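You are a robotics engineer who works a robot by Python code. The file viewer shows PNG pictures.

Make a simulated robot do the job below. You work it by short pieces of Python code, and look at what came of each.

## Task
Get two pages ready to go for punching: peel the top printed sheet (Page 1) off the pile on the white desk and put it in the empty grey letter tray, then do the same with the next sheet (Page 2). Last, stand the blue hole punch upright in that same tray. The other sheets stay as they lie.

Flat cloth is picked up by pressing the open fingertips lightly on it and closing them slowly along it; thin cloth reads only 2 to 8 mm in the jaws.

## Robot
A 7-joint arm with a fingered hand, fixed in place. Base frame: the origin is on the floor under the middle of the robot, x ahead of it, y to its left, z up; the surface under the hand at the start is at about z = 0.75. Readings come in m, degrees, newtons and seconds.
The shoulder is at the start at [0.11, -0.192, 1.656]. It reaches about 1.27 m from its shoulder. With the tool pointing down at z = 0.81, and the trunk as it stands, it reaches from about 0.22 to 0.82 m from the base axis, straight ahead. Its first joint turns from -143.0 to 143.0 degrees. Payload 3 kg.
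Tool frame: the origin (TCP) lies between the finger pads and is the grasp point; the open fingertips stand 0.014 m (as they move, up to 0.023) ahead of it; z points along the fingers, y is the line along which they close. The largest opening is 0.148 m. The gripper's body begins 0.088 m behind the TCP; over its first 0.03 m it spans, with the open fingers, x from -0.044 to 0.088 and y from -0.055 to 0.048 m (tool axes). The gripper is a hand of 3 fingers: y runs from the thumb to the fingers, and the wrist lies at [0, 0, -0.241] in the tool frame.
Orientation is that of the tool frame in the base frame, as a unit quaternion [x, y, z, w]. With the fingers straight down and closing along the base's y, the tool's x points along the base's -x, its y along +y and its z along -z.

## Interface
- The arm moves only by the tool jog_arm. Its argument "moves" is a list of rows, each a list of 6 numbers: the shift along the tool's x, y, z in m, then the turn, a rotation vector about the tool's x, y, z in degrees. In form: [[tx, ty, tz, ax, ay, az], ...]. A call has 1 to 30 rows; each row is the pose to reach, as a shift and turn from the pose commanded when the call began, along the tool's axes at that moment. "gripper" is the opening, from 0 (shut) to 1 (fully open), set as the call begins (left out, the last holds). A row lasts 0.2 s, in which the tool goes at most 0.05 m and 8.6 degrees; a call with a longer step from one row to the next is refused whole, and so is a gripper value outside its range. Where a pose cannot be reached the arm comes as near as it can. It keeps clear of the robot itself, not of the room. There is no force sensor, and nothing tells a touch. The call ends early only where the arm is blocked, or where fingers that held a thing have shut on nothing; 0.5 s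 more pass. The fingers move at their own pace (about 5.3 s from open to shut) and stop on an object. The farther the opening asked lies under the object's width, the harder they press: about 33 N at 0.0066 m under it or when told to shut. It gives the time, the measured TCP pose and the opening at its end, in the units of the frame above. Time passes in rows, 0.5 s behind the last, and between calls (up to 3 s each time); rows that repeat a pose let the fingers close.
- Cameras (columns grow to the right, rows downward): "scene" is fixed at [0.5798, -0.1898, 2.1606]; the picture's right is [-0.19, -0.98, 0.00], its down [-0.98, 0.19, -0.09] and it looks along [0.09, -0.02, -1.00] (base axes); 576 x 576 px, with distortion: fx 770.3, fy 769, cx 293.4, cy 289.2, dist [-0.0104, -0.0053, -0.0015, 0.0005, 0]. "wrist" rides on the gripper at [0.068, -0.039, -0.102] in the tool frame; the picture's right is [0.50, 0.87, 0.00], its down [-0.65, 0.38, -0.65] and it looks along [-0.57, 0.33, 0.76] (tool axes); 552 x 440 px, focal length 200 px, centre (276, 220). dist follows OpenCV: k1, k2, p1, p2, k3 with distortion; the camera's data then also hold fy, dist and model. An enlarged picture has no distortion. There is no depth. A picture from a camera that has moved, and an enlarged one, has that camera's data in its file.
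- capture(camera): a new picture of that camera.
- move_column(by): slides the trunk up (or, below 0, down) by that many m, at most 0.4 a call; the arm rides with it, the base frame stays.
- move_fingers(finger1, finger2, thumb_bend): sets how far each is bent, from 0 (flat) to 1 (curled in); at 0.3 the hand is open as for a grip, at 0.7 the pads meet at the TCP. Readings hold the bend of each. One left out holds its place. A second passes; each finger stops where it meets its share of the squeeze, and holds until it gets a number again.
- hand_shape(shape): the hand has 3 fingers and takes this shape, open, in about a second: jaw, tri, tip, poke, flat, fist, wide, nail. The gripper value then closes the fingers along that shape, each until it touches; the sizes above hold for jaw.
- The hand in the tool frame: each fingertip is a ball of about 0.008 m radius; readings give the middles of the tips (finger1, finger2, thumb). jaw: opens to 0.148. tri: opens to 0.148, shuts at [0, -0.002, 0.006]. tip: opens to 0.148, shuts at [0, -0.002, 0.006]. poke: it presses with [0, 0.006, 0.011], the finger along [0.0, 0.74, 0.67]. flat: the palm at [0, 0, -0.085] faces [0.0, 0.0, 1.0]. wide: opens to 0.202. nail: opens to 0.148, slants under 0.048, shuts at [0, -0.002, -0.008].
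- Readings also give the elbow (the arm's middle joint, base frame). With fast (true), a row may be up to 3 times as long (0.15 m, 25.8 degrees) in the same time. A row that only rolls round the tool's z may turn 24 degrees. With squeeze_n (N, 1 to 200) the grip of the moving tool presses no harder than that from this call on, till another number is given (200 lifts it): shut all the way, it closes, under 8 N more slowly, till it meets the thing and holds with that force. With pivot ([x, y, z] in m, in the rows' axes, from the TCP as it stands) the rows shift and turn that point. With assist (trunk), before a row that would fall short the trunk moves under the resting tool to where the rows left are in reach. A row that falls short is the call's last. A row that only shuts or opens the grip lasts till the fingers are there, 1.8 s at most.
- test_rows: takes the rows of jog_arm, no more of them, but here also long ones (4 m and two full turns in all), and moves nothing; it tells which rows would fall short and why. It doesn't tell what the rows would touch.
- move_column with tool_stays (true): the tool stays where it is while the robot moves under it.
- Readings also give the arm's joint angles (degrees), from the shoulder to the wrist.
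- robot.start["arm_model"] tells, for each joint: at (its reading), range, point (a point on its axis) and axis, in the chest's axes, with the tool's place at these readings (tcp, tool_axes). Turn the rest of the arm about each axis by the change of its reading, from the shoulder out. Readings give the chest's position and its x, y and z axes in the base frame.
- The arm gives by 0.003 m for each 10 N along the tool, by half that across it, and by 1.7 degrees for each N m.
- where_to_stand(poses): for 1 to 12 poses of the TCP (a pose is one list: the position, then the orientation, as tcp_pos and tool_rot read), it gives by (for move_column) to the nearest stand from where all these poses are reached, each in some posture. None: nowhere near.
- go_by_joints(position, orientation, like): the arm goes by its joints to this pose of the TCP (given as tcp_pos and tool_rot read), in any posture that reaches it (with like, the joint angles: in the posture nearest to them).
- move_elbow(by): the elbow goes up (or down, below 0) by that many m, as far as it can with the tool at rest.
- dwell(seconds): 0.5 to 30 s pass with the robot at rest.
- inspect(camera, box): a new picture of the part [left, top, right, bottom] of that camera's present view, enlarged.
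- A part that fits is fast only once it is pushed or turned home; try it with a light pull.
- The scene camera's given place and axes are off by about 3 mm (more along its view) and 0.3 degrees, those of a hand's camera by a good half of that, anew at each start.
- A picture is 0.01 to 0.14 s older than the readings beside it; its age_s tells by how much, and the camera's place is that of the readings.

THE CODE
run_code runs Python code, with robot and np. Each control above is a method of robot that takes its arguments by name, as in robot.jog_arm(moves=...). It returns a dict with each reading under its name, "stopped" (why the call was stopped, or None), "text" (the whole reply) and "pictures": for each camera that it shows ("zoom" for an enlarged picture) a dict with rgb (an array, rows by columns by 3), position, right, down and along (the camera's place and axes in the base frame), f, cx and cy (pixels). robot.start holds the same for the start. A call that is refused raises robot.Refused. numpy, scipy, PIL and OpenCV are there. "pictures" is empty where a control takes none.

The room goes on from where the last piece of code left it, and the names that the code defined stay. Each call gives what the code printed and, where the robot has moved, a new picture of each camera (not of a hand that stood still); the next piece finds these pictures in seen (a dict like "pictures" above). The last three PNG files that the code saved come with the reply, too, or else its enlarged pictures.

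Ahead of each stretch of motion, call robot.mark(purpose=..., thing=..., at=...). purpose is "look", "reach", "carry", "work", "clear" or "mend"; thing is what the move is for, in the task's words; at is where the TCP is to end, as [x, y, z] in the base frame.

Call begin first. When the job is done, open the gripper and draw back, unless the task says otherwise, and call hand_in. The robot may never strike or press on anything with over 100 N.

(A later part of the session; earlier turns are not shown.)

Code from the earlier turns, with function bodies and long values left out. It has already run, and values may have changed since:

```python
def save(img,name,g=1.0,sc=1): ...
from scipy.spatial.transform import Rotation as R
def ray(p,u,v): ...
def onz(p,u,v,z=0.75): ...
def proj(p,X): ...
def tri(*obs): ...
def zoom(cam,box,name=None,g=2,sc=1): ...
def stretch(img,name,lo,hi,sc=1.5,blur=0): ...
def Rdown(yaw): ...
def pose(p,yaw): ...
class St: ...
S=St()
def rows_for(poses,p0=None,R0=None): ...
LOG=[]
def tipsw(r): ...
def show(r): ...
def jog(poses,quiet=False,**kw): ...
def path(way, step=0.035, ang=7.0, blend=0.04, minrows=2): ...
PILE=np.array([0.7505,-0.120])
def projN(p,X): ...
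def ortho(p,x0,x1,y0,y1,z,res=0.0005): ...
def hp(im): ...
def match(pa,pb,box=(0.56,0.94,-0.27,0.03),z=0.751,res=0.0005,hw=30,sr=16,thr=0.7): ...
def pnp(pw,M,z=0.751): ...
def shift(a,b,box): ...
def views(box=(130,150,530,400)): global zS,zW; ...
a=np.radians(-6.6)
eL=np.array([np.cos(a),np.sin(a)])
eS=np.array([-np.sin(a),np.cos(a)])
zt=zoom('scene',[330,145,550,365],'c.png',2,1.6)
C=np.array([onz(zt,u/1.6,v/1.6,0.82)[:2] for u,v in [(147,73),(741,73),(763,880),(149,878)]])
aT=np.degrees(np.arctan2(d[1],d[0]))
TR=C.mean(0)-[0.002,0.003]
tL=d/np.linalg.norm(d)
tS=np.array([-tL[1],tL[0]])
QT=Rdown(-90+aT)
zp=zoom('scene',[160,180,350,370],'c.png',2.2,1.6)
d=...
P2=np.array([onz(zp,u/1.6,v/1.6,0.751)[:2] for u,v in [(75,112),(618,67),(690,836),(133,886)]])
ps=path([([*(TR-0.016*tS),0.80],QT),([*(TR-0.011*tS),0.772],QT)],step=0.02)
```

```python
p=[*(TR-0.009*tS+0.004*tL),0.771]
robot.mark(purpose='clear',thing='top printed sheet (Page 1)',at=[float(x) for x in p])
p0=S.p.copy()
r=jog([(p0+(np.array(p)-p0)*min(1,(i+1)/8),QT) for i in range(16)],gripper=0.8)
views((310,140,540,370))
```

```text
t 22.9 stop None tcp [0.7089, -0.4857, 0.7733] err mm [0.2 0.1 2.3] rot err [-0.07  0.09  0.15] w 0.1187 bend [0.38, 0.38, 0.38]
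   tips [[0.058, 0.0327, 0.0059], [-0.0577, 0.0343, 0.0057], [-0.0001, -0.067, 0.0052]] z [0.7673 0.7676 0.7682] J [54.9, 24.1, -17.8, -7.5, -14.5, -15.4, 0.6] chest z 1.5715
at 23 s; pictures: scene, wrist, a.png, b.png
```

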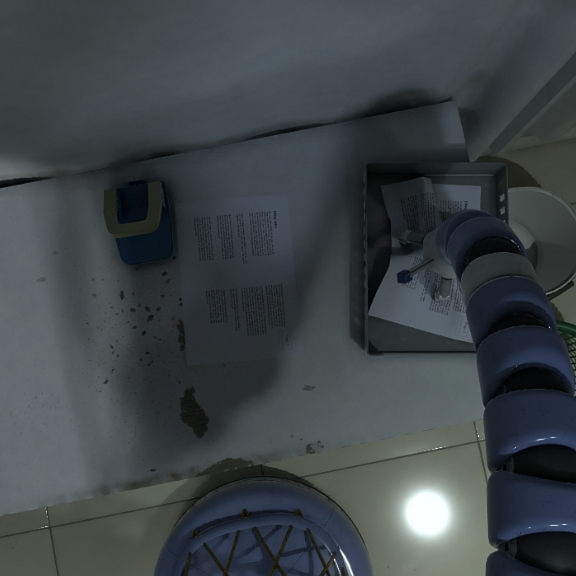

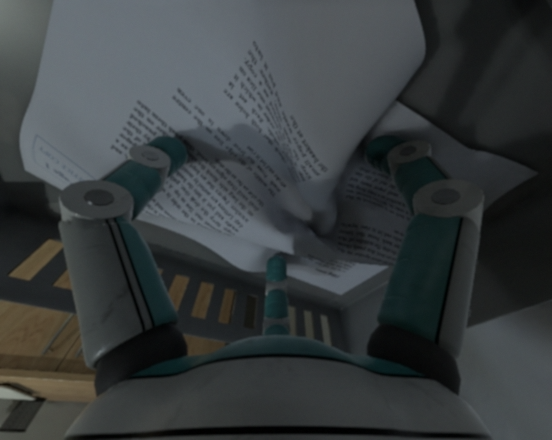

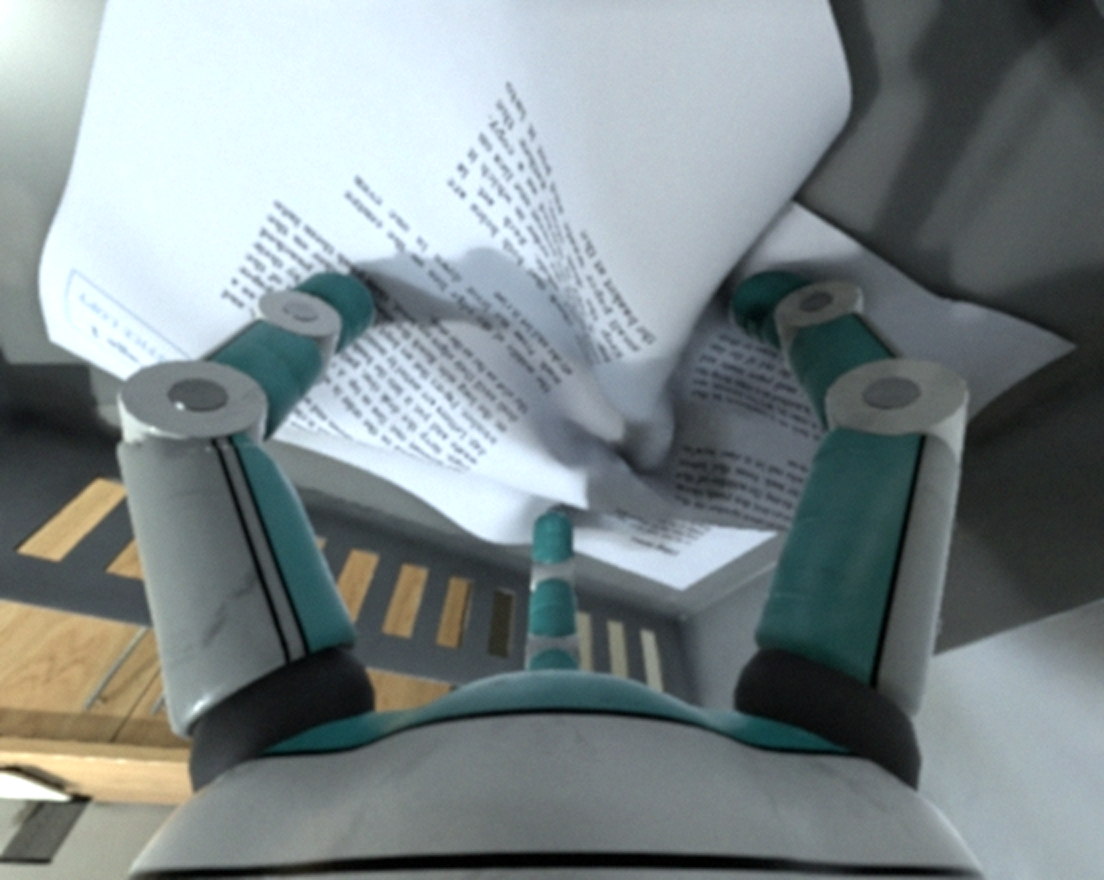

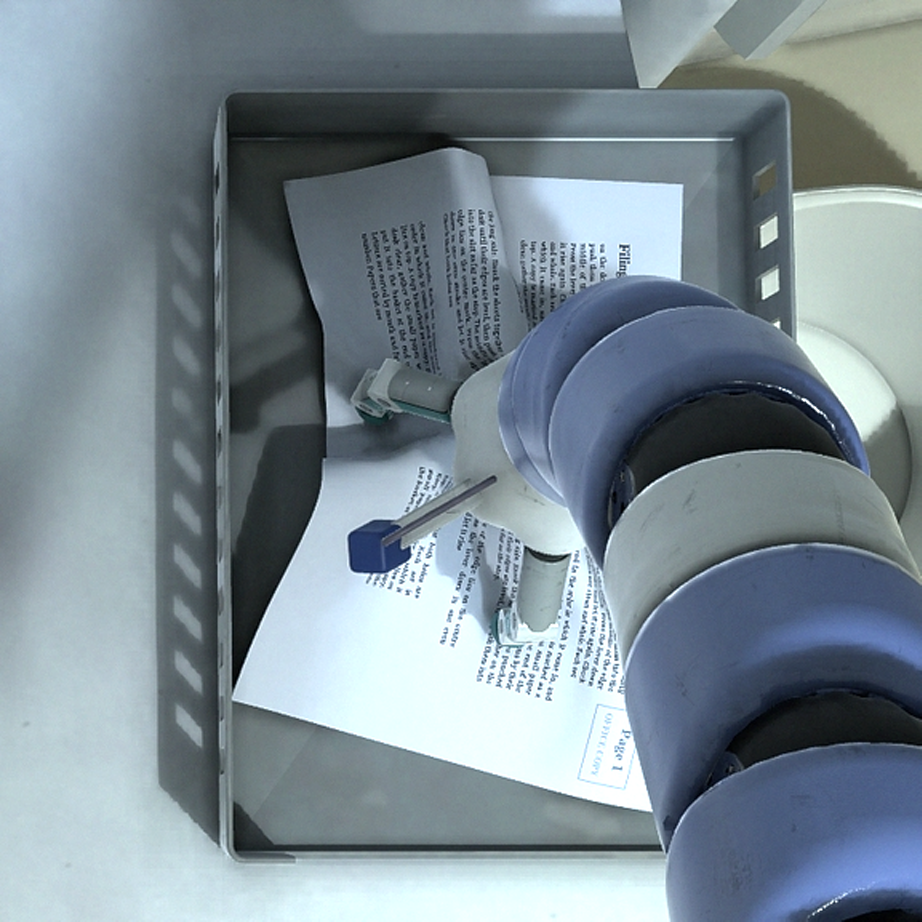

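```python
p=[S.p[0],S.p[1],0.86]
robot.mark(purpose='clear',thing='top printed sheet (Page 1)',at=[float(x) for x in p])
r=jog(path([(p,QT)],step=0.022))
views((310,140,540,370))
```

```text
t 24.9 stop None tcp [0.7087, -0.4844, 0.8601] err mm [-0.   1.4  0.1] rot err [-0.07  0.09  0.15] w 0.1187 bend [0.38, 0.38, 0.38]
   tips [[0.058, 0.0327, 0.0059], [-0.0577, 0.0343, 0.0057], [-0.0001, -0.067, 0.0052]] z [0.8541 0.8544 0.855 ] J [62.7, 29.4, -26.1, -11.4, -2.5, -14.3, 2.3] chest z 1.572
at 25 s; pictures: scene, wrist, a.png, b.png
```

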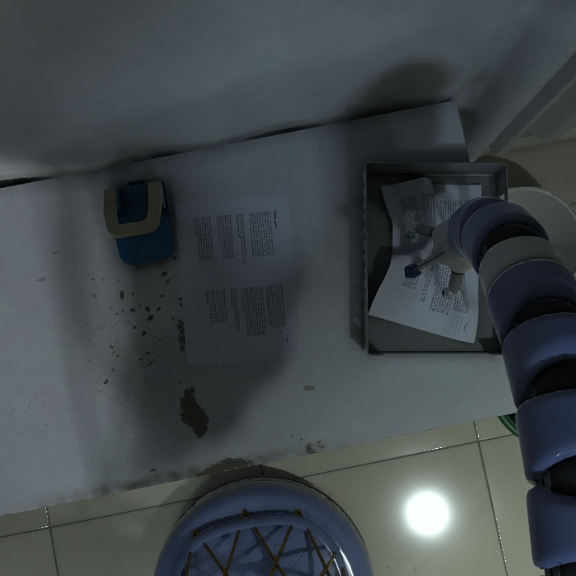

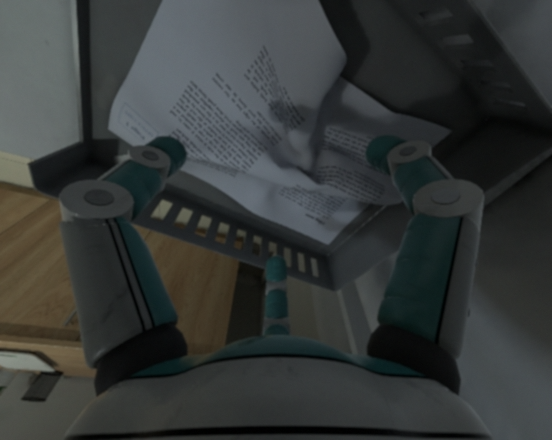

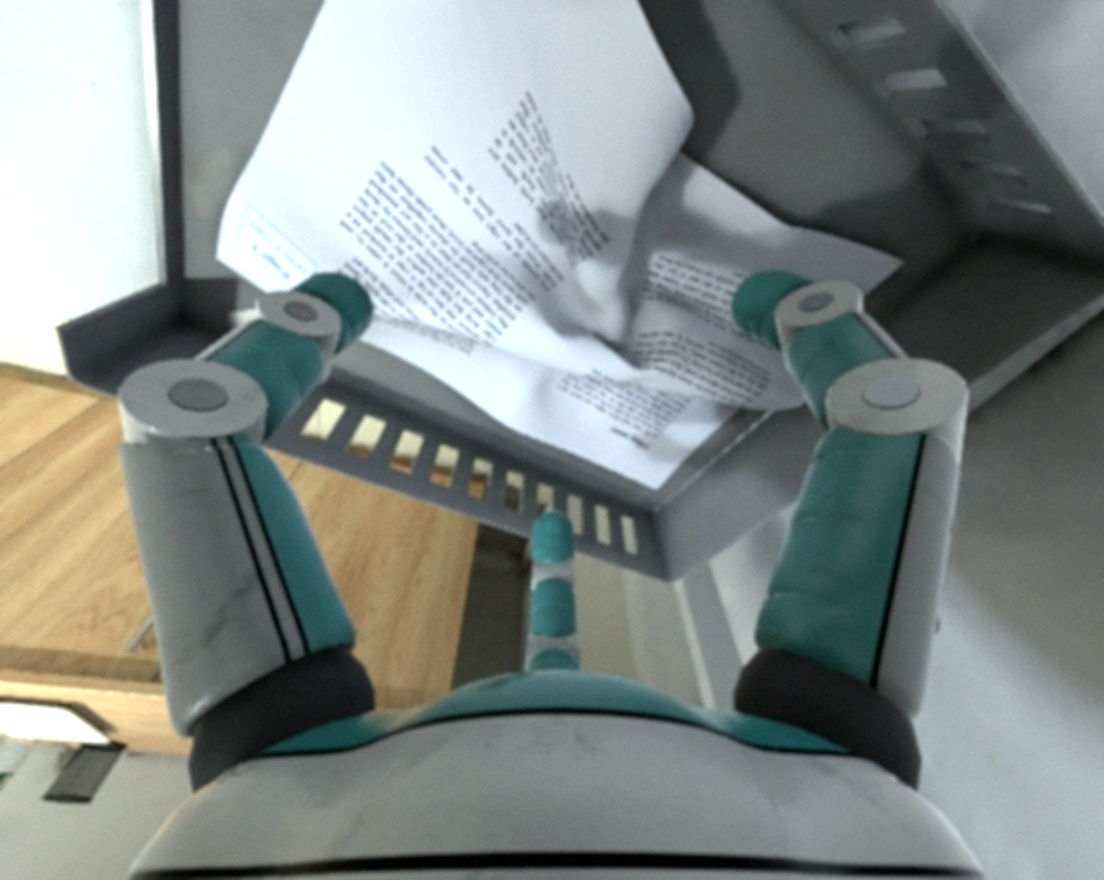

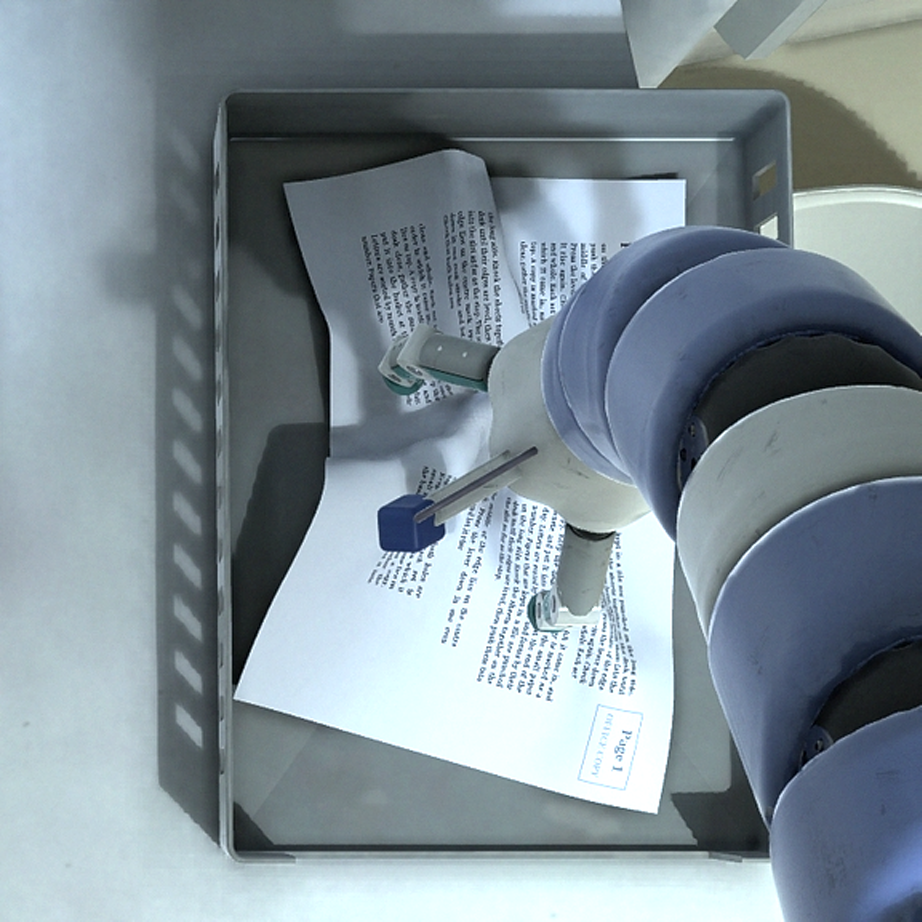

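```python
PT=S.p[:2].copy()
robot.mark(purpose='mend',thing='top printed sheet (Page 1)',at=[float(PT[0]),float(PT[1]),0.763])
r=robot.move_fingers(finger1=0.45,finger2=0.45,thumb_bend=0.45); show(r)
r=jog(path([([*PT,0.775],QT)],step=0.022)+[([*PT,z],QT) for z in (0.770,0.766,0.7635)])
views((310,140,540,370))
```

```text
t 26.3 stop None tcp [0.7086, -0.4847, 0.8603] err mm [-0.1  1.1  0.3] rot err [-0.07  0.09  0.15] w 0.0816 bend [0.43, 0.44, 0.44]
   tips [[0.0492, 0.0278, 0.007], [-0.0477, 0.028, 0.0069], [0.0, -0.0536, 0.0061]] z [0.8532 0.8534 0.8543] J [62.7, 29.4, -26.0, -11.4, -2.5, -14.3, 2.3] chest z 1.572
t 28.6 stop None tcp [0.7086, -0.4858, 0.7688] err mm [-0.1 -0.   5.3] rot err [-0.12 -0.4   0.31] w 0.0793 bend [0.45, 0.45, 0.44]
   tips [[0.0465, 0.0267, 0.0061], [-0.047, 0.0274, 0.0056], [0.0, -0.0536, 0.0061]] z [0.7629 0.7634 0.7623] J [55.3, 23.5, -17.7, -6.9, -15.3, -15.7, 0.0] chest z 1.572
at 29 s; pictures: scene, wrist, a.png, b.png
```

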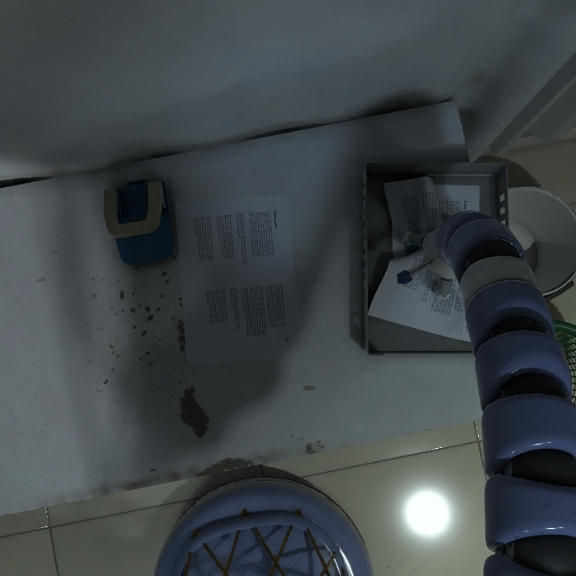

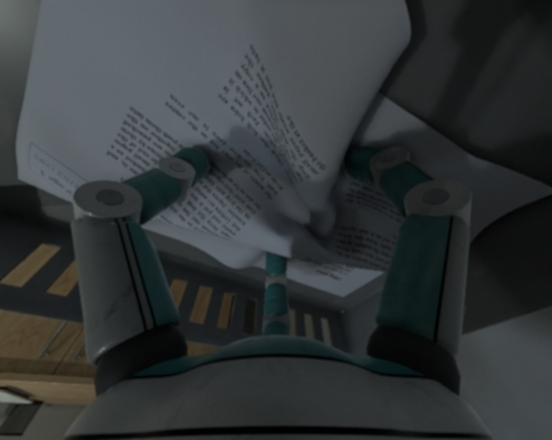

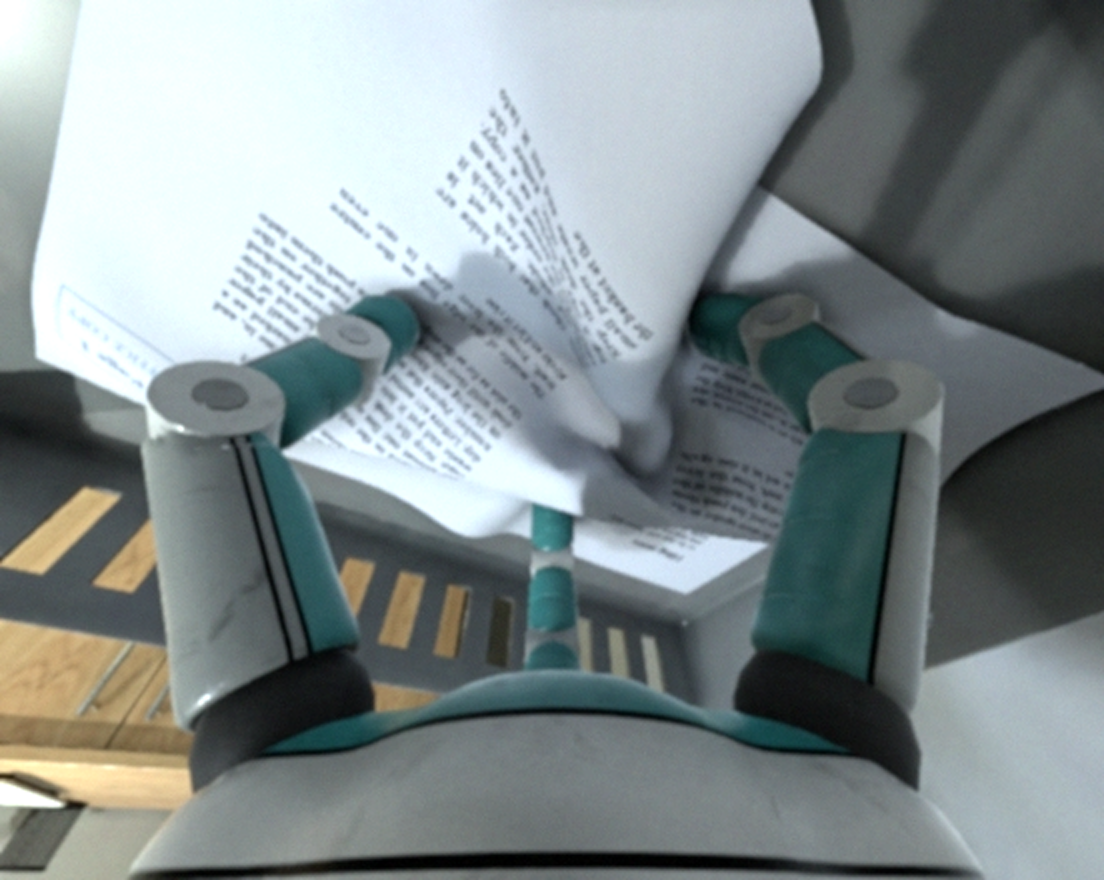

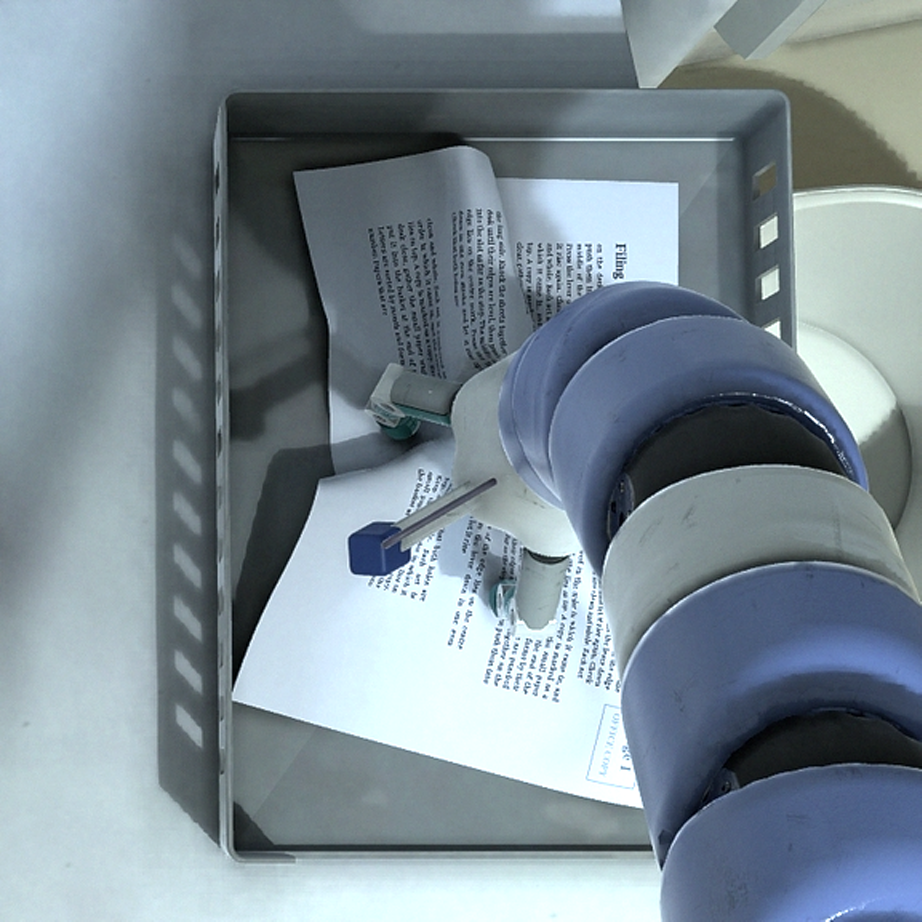

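```python
r=jog([(S.p,QT)]*8,gripper=1.0)
views((310,140,540,370))
```

```text
t 31.1 stop None tcp [0.7088, -0.4855, 0.7672] err mm [0.1 0.3 3.7] rot err [-0.07  0.09  0.31] w 0.1472 bend [0.3, 0.3, 0.3]
   tips [[0.0707, 0.0403, 0.0068], [-0.0715, 0.041, 0.0062], [-0.0002, -0.0824, 0.006]] z [0.7602 0.7611 0.7613] J [55.1, 23.3, -17.6, -6.6, -15.6, -15.9, 0.2] chest z 1.5709
at 31 s; pictures: scene, wrist, a.png, b.png
```

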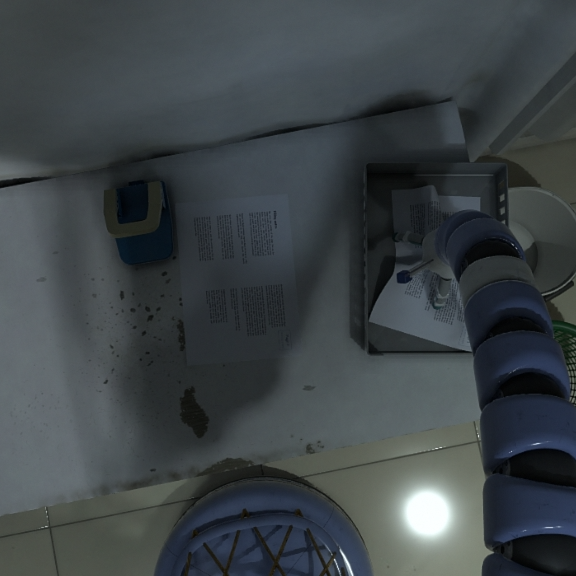

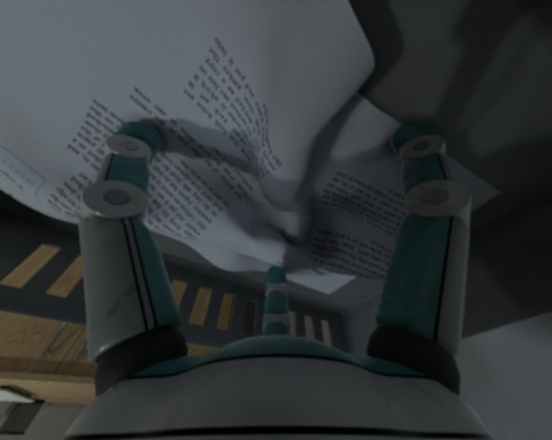

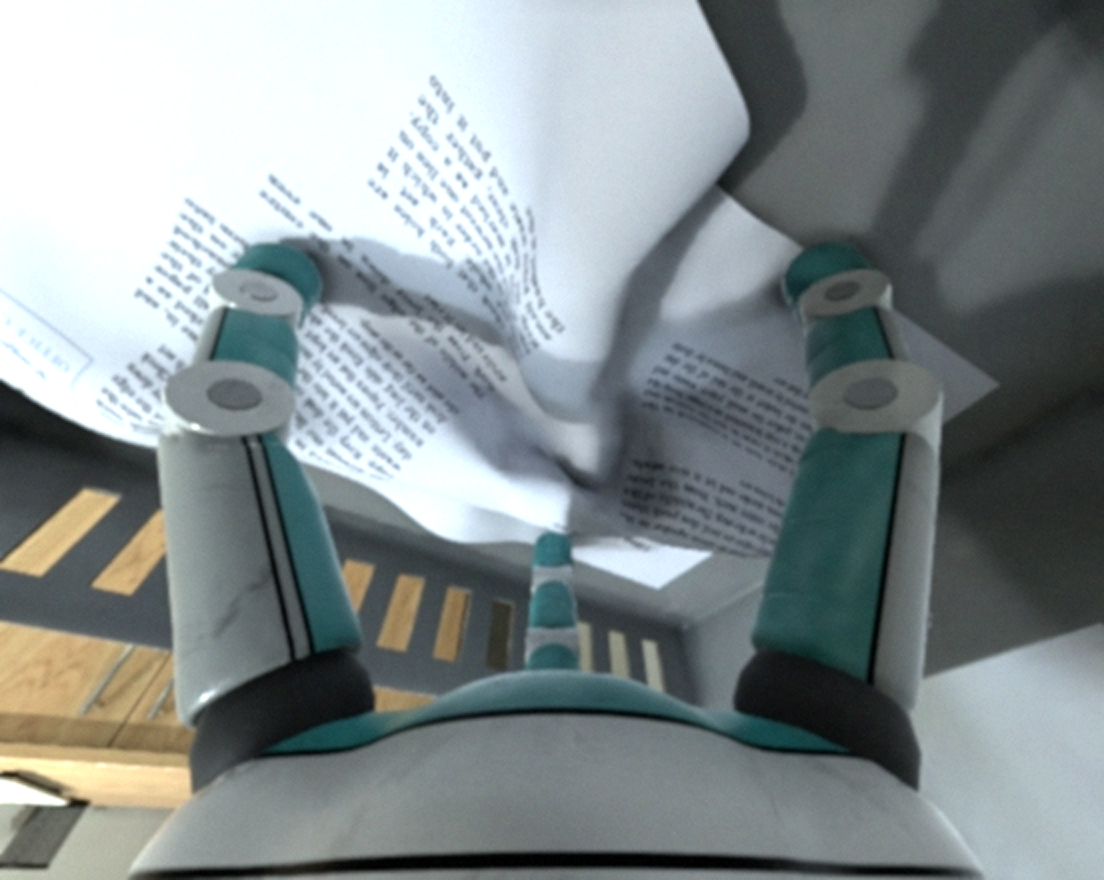

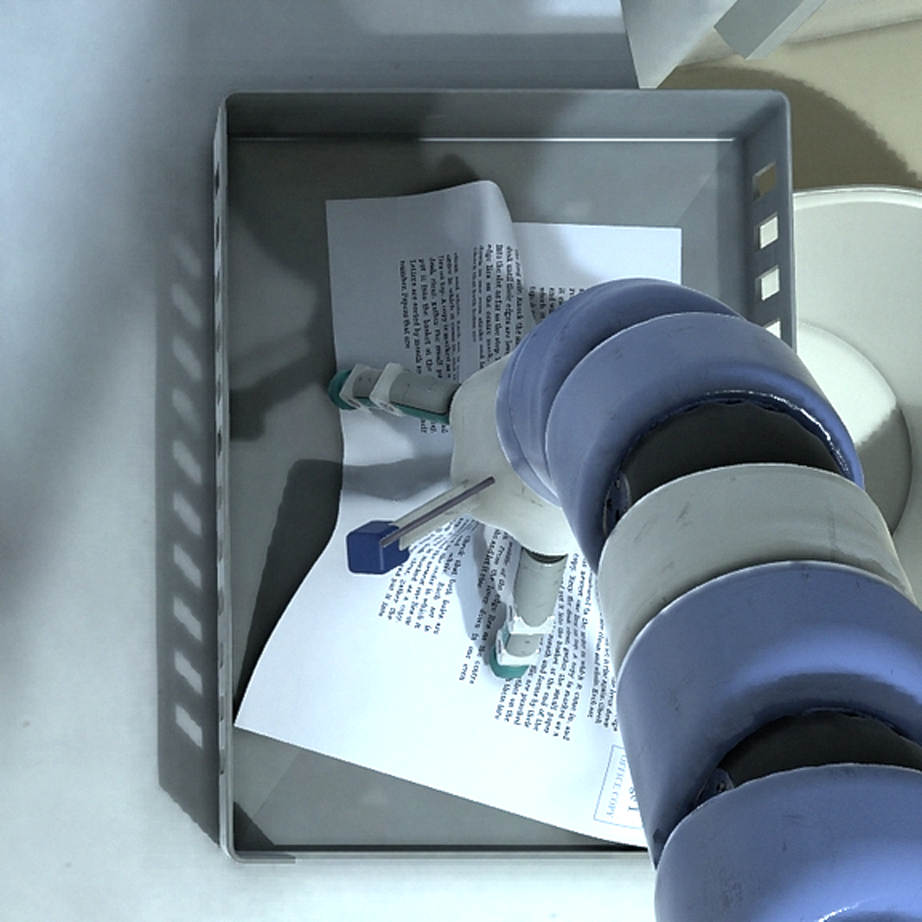

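```python
zoom('wrist',[365,95,465,175],'a.png',3.5,1.5);zoom('wrist',[95,95,195,175],'b.png',2,1.5);zoom('wrist',[240,240,320,300],'c.png',2,1.5)
for p,q,r in LOG: print(r['time_s'],np.round(p,4),np.round((np.array(r['tcp_pos'])-p)*1000,1),np.round((R.from_quat(r['tool_rot'])*q.inv()).as_rotvec(degrees=True),2),r['trunk travel left (down, up)'])
print(zW['position'],zW['along'])
```

```text
4.6 [ 0.7505 -0.12    0.8   ] [-1.1  0.1  0.8] [ 0.01  0.16 -0.05] [-0.774, 0.116]
6.3 [ 0.7505 -0.12    0.764 ] [-0.1 -0.1  1.8] [ 0.01  0.16 -0.05] [-0.774, 0.116]
6.9 [ 0.7505 -0.12    0.7625] [-0.5  0.2  3.7] [-0.08  0.09 -0.05] [-0.774, 0.116]
9.6 [ 0.7505 -0.12    0.7617] [-0.5  0.2  4.8] [ 0.01  0.16 -0.05] [-0.774, 0.116]
12.5 [ 0.7505 -0.12    0.89  ] [-0.4  1.3  2.6] [ 0.    0.   -0.05] [-0.774, 0.116]
16.0 [ 0.703  -0.4938  0.875 ] [-1.   0.6  2.8] [-0.07  0.09  0.15] [-0.774, 0.116]
18.3 [ 0.7044 -0.4869  0.772 ] [-1.3  0.4  2.1] [-0.07  0.09  0.15] [-0.774, 0.116]
22.9 [ 0.7087 -0.4858  0.771 ] [0.2 0.1 2.3] [-0.07  0.09  0.15] [-0.774, 0.116]
24.9 [ 0.7087 -0.4858  0.86  ] [-0.   1.4  0.1] [-0.07  0.09  0.15] [-0.774, 0.116]
28.6 [ 0.7087 -0.4858  0.7635] [-0.1 -0.   5.3] [-0.12 -0.4   0.31] [-0.774, 0.116]
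31.1 [ 0.7087 -0.4858  0.7635] [0.1 0.3 3.7] [-0.07  0.09  0.31] [-0.774, 0.116]
[ 0.6833 -0.4109  0.8689] [ 0.2112 -0.6195 -0.7561]
at 31 s; pictures: a.png, b.png, c.png
```

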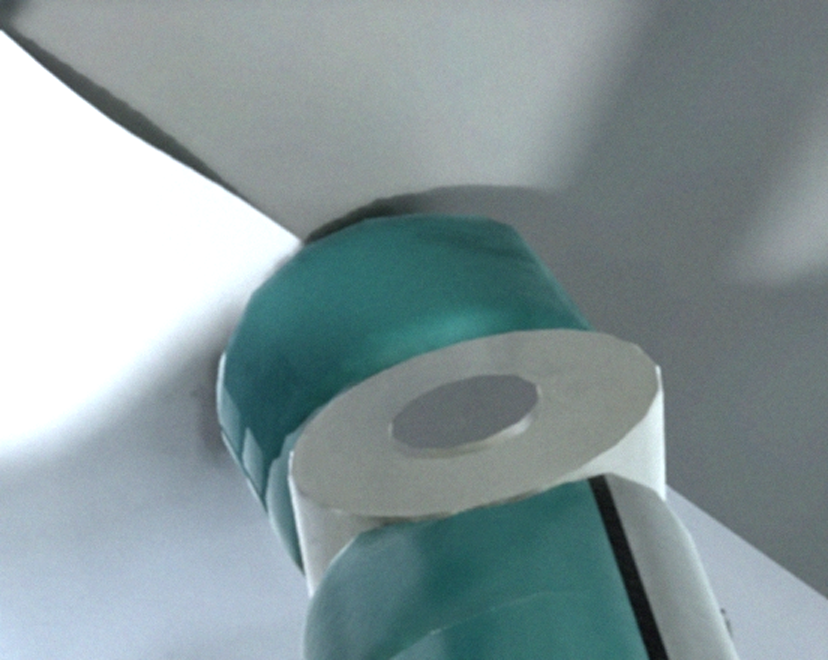

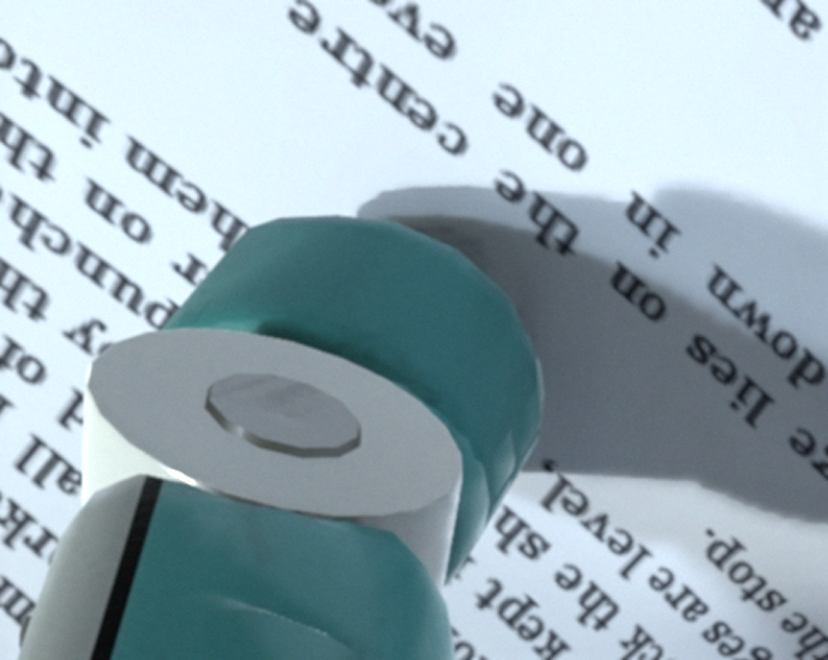

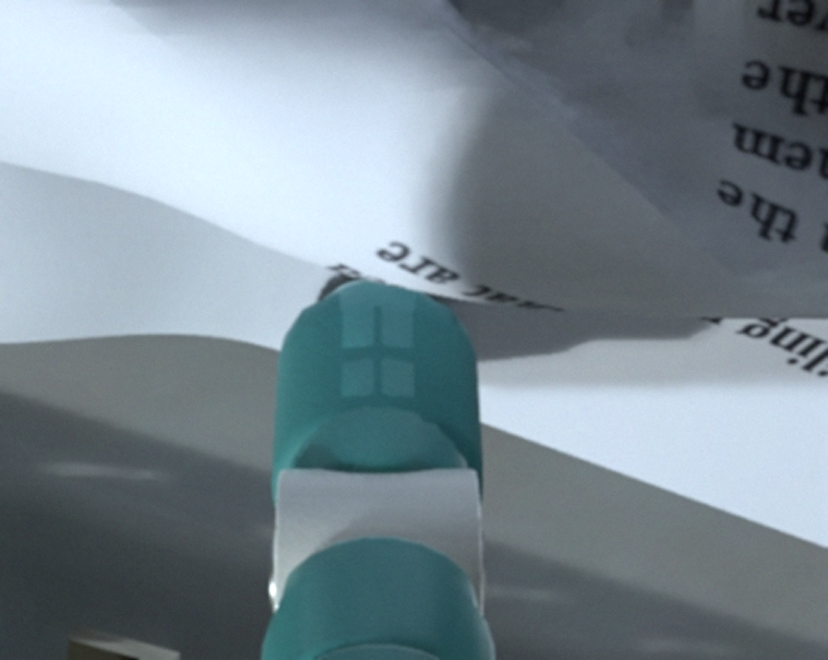

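```python
def trayf(X,scene=False):
    d=np.array(X[:2])-(C.mean(0) if scene else TR); return np.round([d@tL,d@tS]+list(X[2:]),4)
print('tcp',trayf(S.p))
for z in (0.765,0.775,0.785): print('knot',trayf(onz(zW,585/2,465/2,z)),trayf(onz(zW,575/2,420/2,z)))
for n,a,b in [('FL',(327,200),(998,384)),('FR',(681,228),(660,587)),('valley edge',(343,450),(718,184)),('left ridge',(335,535),(748,128))]:
    X,e=tri((zS,a[0]/1.6,a[1]/1.6),(zW,b[0]/2,b[1]/2)); print(n,trayf(X),e[0])
print('NL',trayf(onz(zS,235/1.6,724/1.6,0.755),True))
zoom('wrist',[190,120,390,280],'a.png',2,2)
```

```text
tcp [ 0.004  -0.009   0.7635]
knot [ 0.0259 -0.0227  0.765 ] [ 0.0117 -0.007   0.765 ]
knot [ 0.02   -0.0148  0.775 ] [ 0.0072 -0.0006  0.775 ]
knot [ 0.0141 -0.0069  0.785 ] [0.0026 0.0058 0.785 ]
FL [0.1384 0.0725 0.7493] 0.0011943413288691375
FR [ 0.1239 -0.0913  0.752 ] 0.0012469258915196292
valley edge [0.0235 0.0651 0.7171] 0.0025984544667999646
left ridge [-0.0196  0.0736  0.8066] 0.007891570623571808
NL [-0.108   0.1153  0.755 ]
at 31 s; pictures: a.png
```

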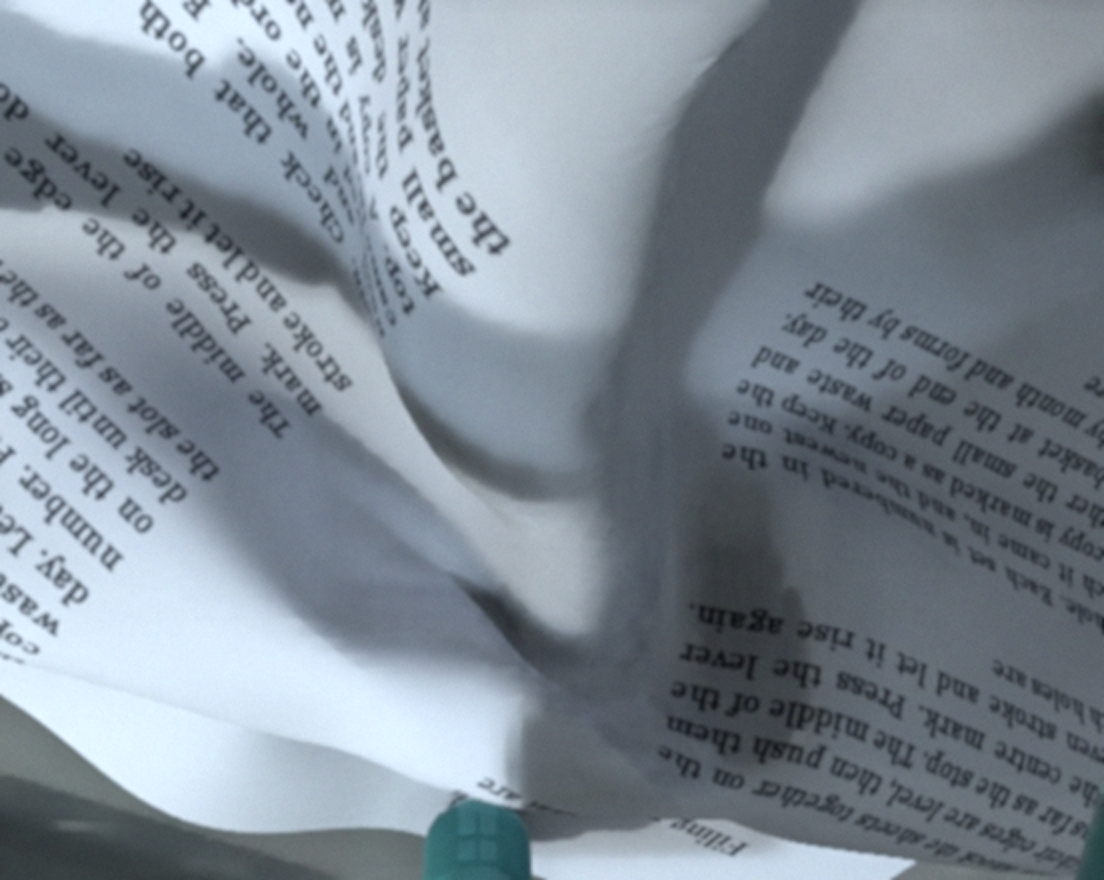

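```python
PT=TR+0.004*tL-0.005*tS
robot.mark(purpose='mend',thing='top printed sheet (Page 1)',at=[float(PT[0]),float(PT[1]),0.759])
r=jog(path([([*PT,0.797],QT)],step=0.02))
r=robot.move_fingers(finger1=0.52,finger2=0.48,thumb_bend=0.40); show(r)
r=jog([([*PT,z],QT) for z in (0.794,0.788,0.780,0.773,0.768,0.764,0.761,0.759)])
views((310,140,540,370))
```

```text
t 32.4 stop None tcp [0.708, -0.4813, 0.7995] err mm [-1.5  0.5  2.5] rot err [-0.09 -0.07  0.31] w 0.1464 bend [0.3, 0.3, 0.31]
   tips [[0.0707, 0.0403, 0.0068], [-0.0715, 0.041, 0.0062], [-0.0002, -0.0824, 0.006]] z [0.7927 0.7935 0.7934] J [57.2, 25.9, -20.3, -9.3, -12.0, -14.6, 2.6] chest z 1.5709
t 34.3 stop None tcp [0.708, -0.4815, 0.7998] err mm [-1.5  0.3  2.8] rot err [-0.07  0.09  0.31] w 0.1103 bend [0.4, 0.35, 0.33]
   tips [[0.0539, 0.0311, 0.0101], [-0.0619, 0.0359, 0.0085], [-0.0008, -0.0817, 0.0048]] z [0.7896 0.7913 0.7951] J [57.2, 25.9, -20.3, -9.3, -11.9, -14.6, 2.5] chest z 1.5709
t 36.6 stop None tcp [0.7092, -0.4827, 0.7687] err mm [-0.3 -0.9  9.7] rot err [ 0.52 -1.35  0.38] w 0.097 bend [0.42, 0.35, 0.37]
   tips [[0.0523, 0.0281, 0.0094], [-0.0615, 0.0358, 0.008], [0.0005, -0.0707, 0.0066]] z [0.7606 0.7606 0.7606] J [55.7, 23.7, -17.9, -7.3, -14.1, -15.0, -0.7] chest z 1.5707
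at 37 s; pictures: scene, wrist, a.png, b.png
```

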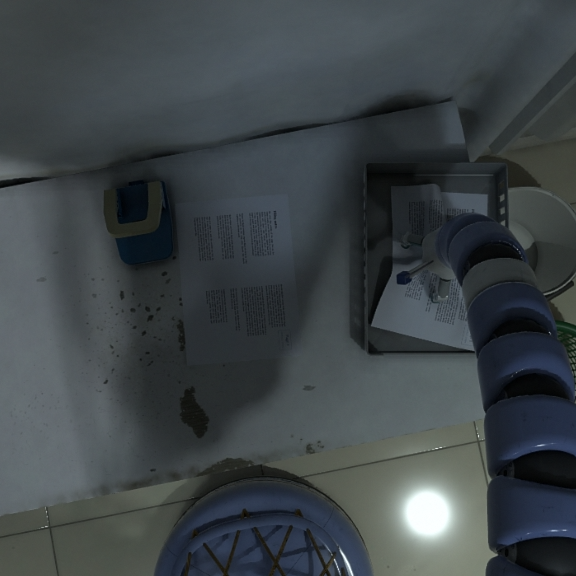

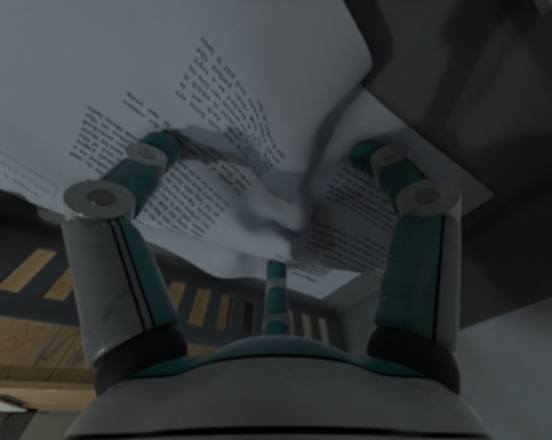

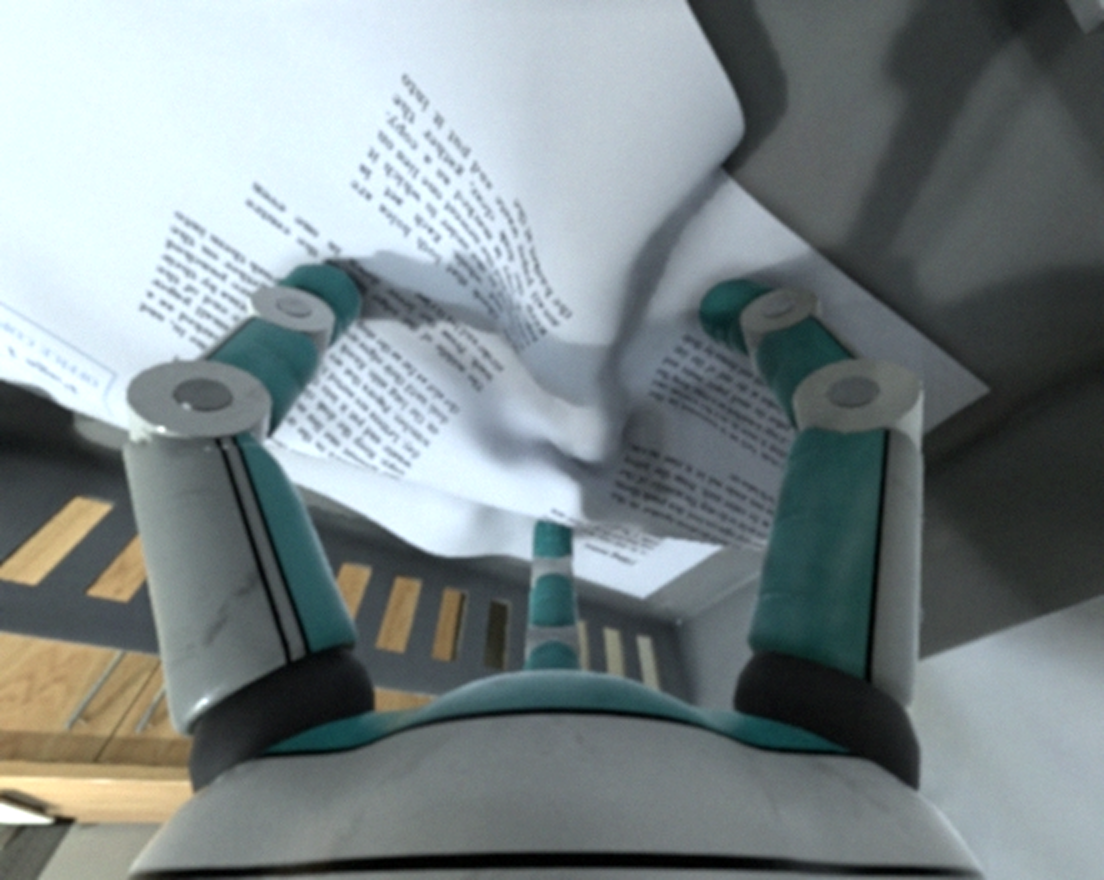

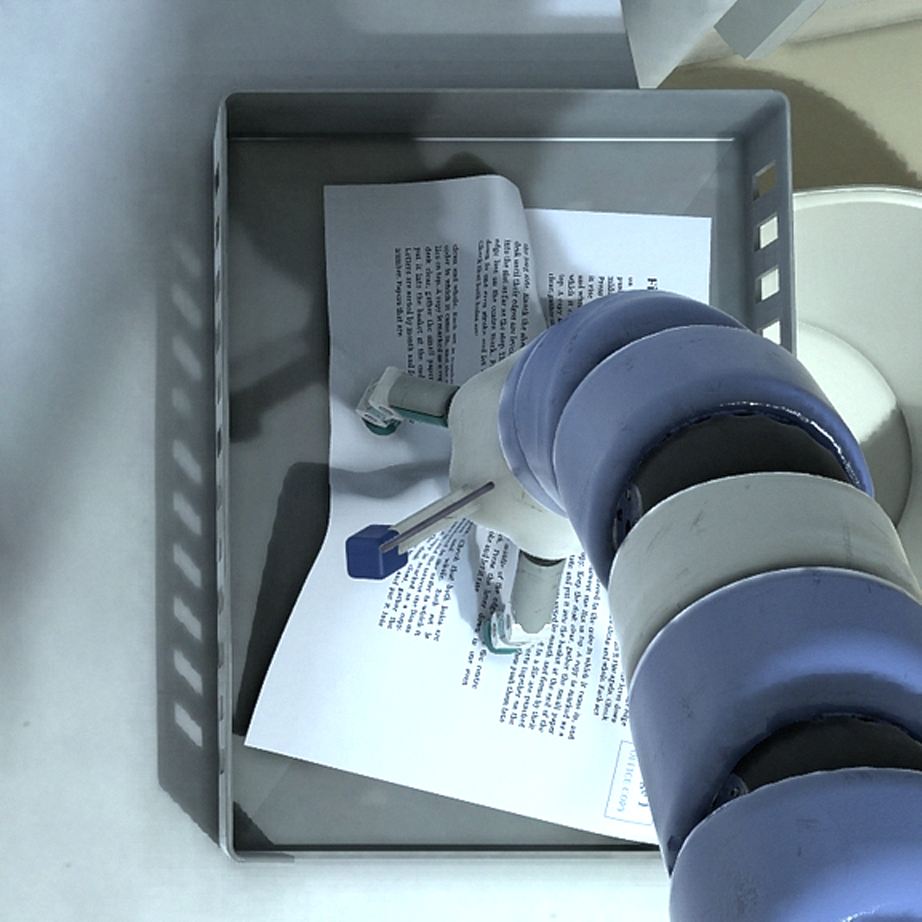

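```python
r=robot.move_fingers(finger1=0.3,finger2=0.3,thumb_bend=0.3); show(r)
views((310,140,540,370))
```

```text
t 38.2 stop None tcp [0.7101, -0.4836, 0.7701] err mm [ 0.6 -1.8 11.1] rot err [ 1.01 -0.51  0.47] w 0.0954 bend [0.42, 0.3, 0.35]
   tips [[0.0515, 0.0275, 0.0082], [-0.07, 0.0391, 0.0055], [-0.0002, -0.0685, 0.0075]] z [0.763  0.7635 0.7622] J [55.3, 23.2, -17.5, -6.4, -14.0, -16.1, -1.7] chest z 1.5707
at 38 s; pictures: scene, wrist, a.png, b.png
```

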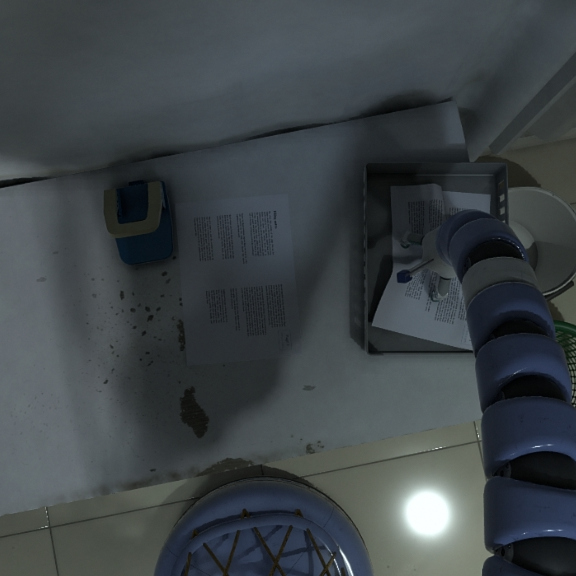

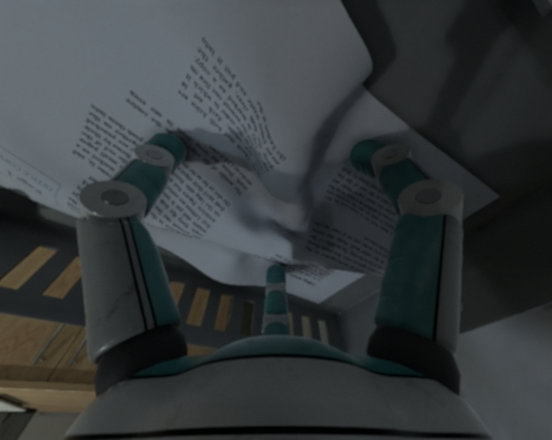

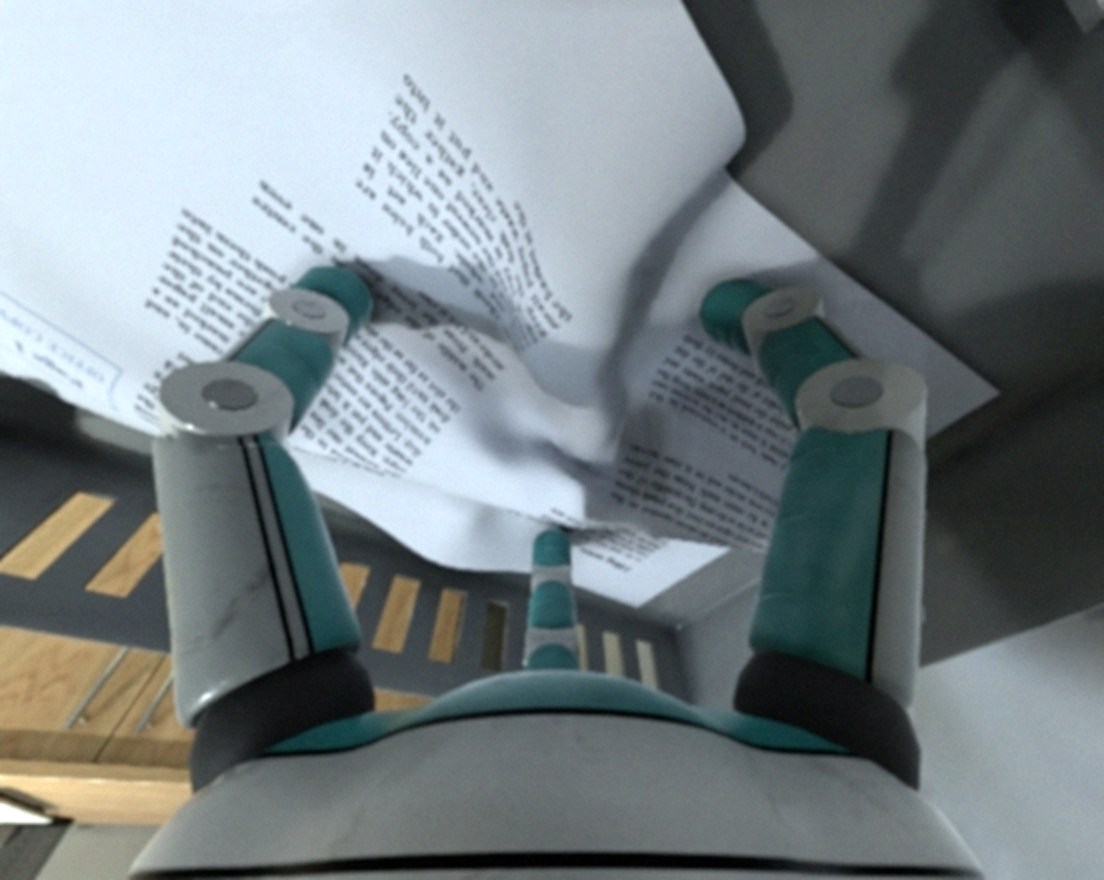

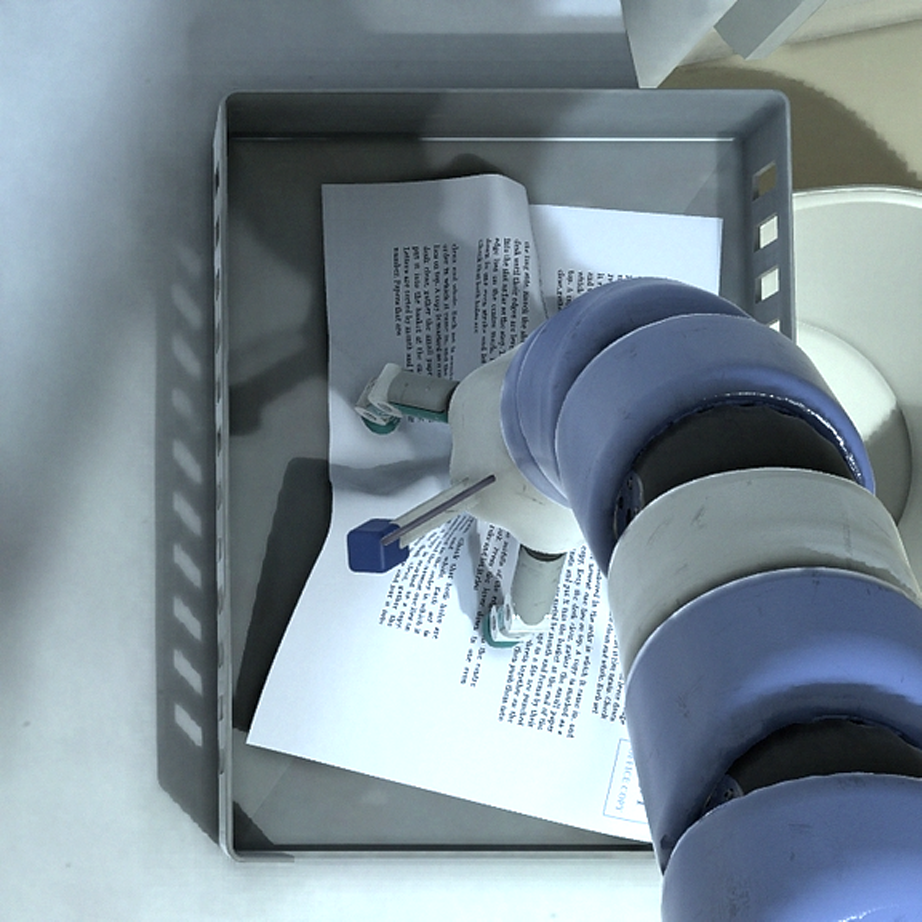

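```python
r=jog([([*PT,z],QT) for z in (0.7605,0.7615,0.7615,0.7615,0.7615,0.7615)],gripper=1.0,squeeze_n=30)
views((310,140,540,370))
```

```text
t 40.1 stop None tcp [0.71, -0.4831, 0.7669] err mm [ 0.5 -1.3  5.4] rot err [-0.25 -0.06  0.47] w 0.1474 bend [0.3, 0.3, 0.29]
   tips [[0.071, 0.0411, 0.0055], [-0.0719, 0.0413, 0.0055], [0.0, -0.082, 0.0058]] z [0.7612 0.7618 0.761 ] J [54.3, 23.5, -17.4, -6.9, -15.4, -15.6, 0.6] chest z 1.5707
at 40 s; pictures: scene, wrist, a.png, b.png
```

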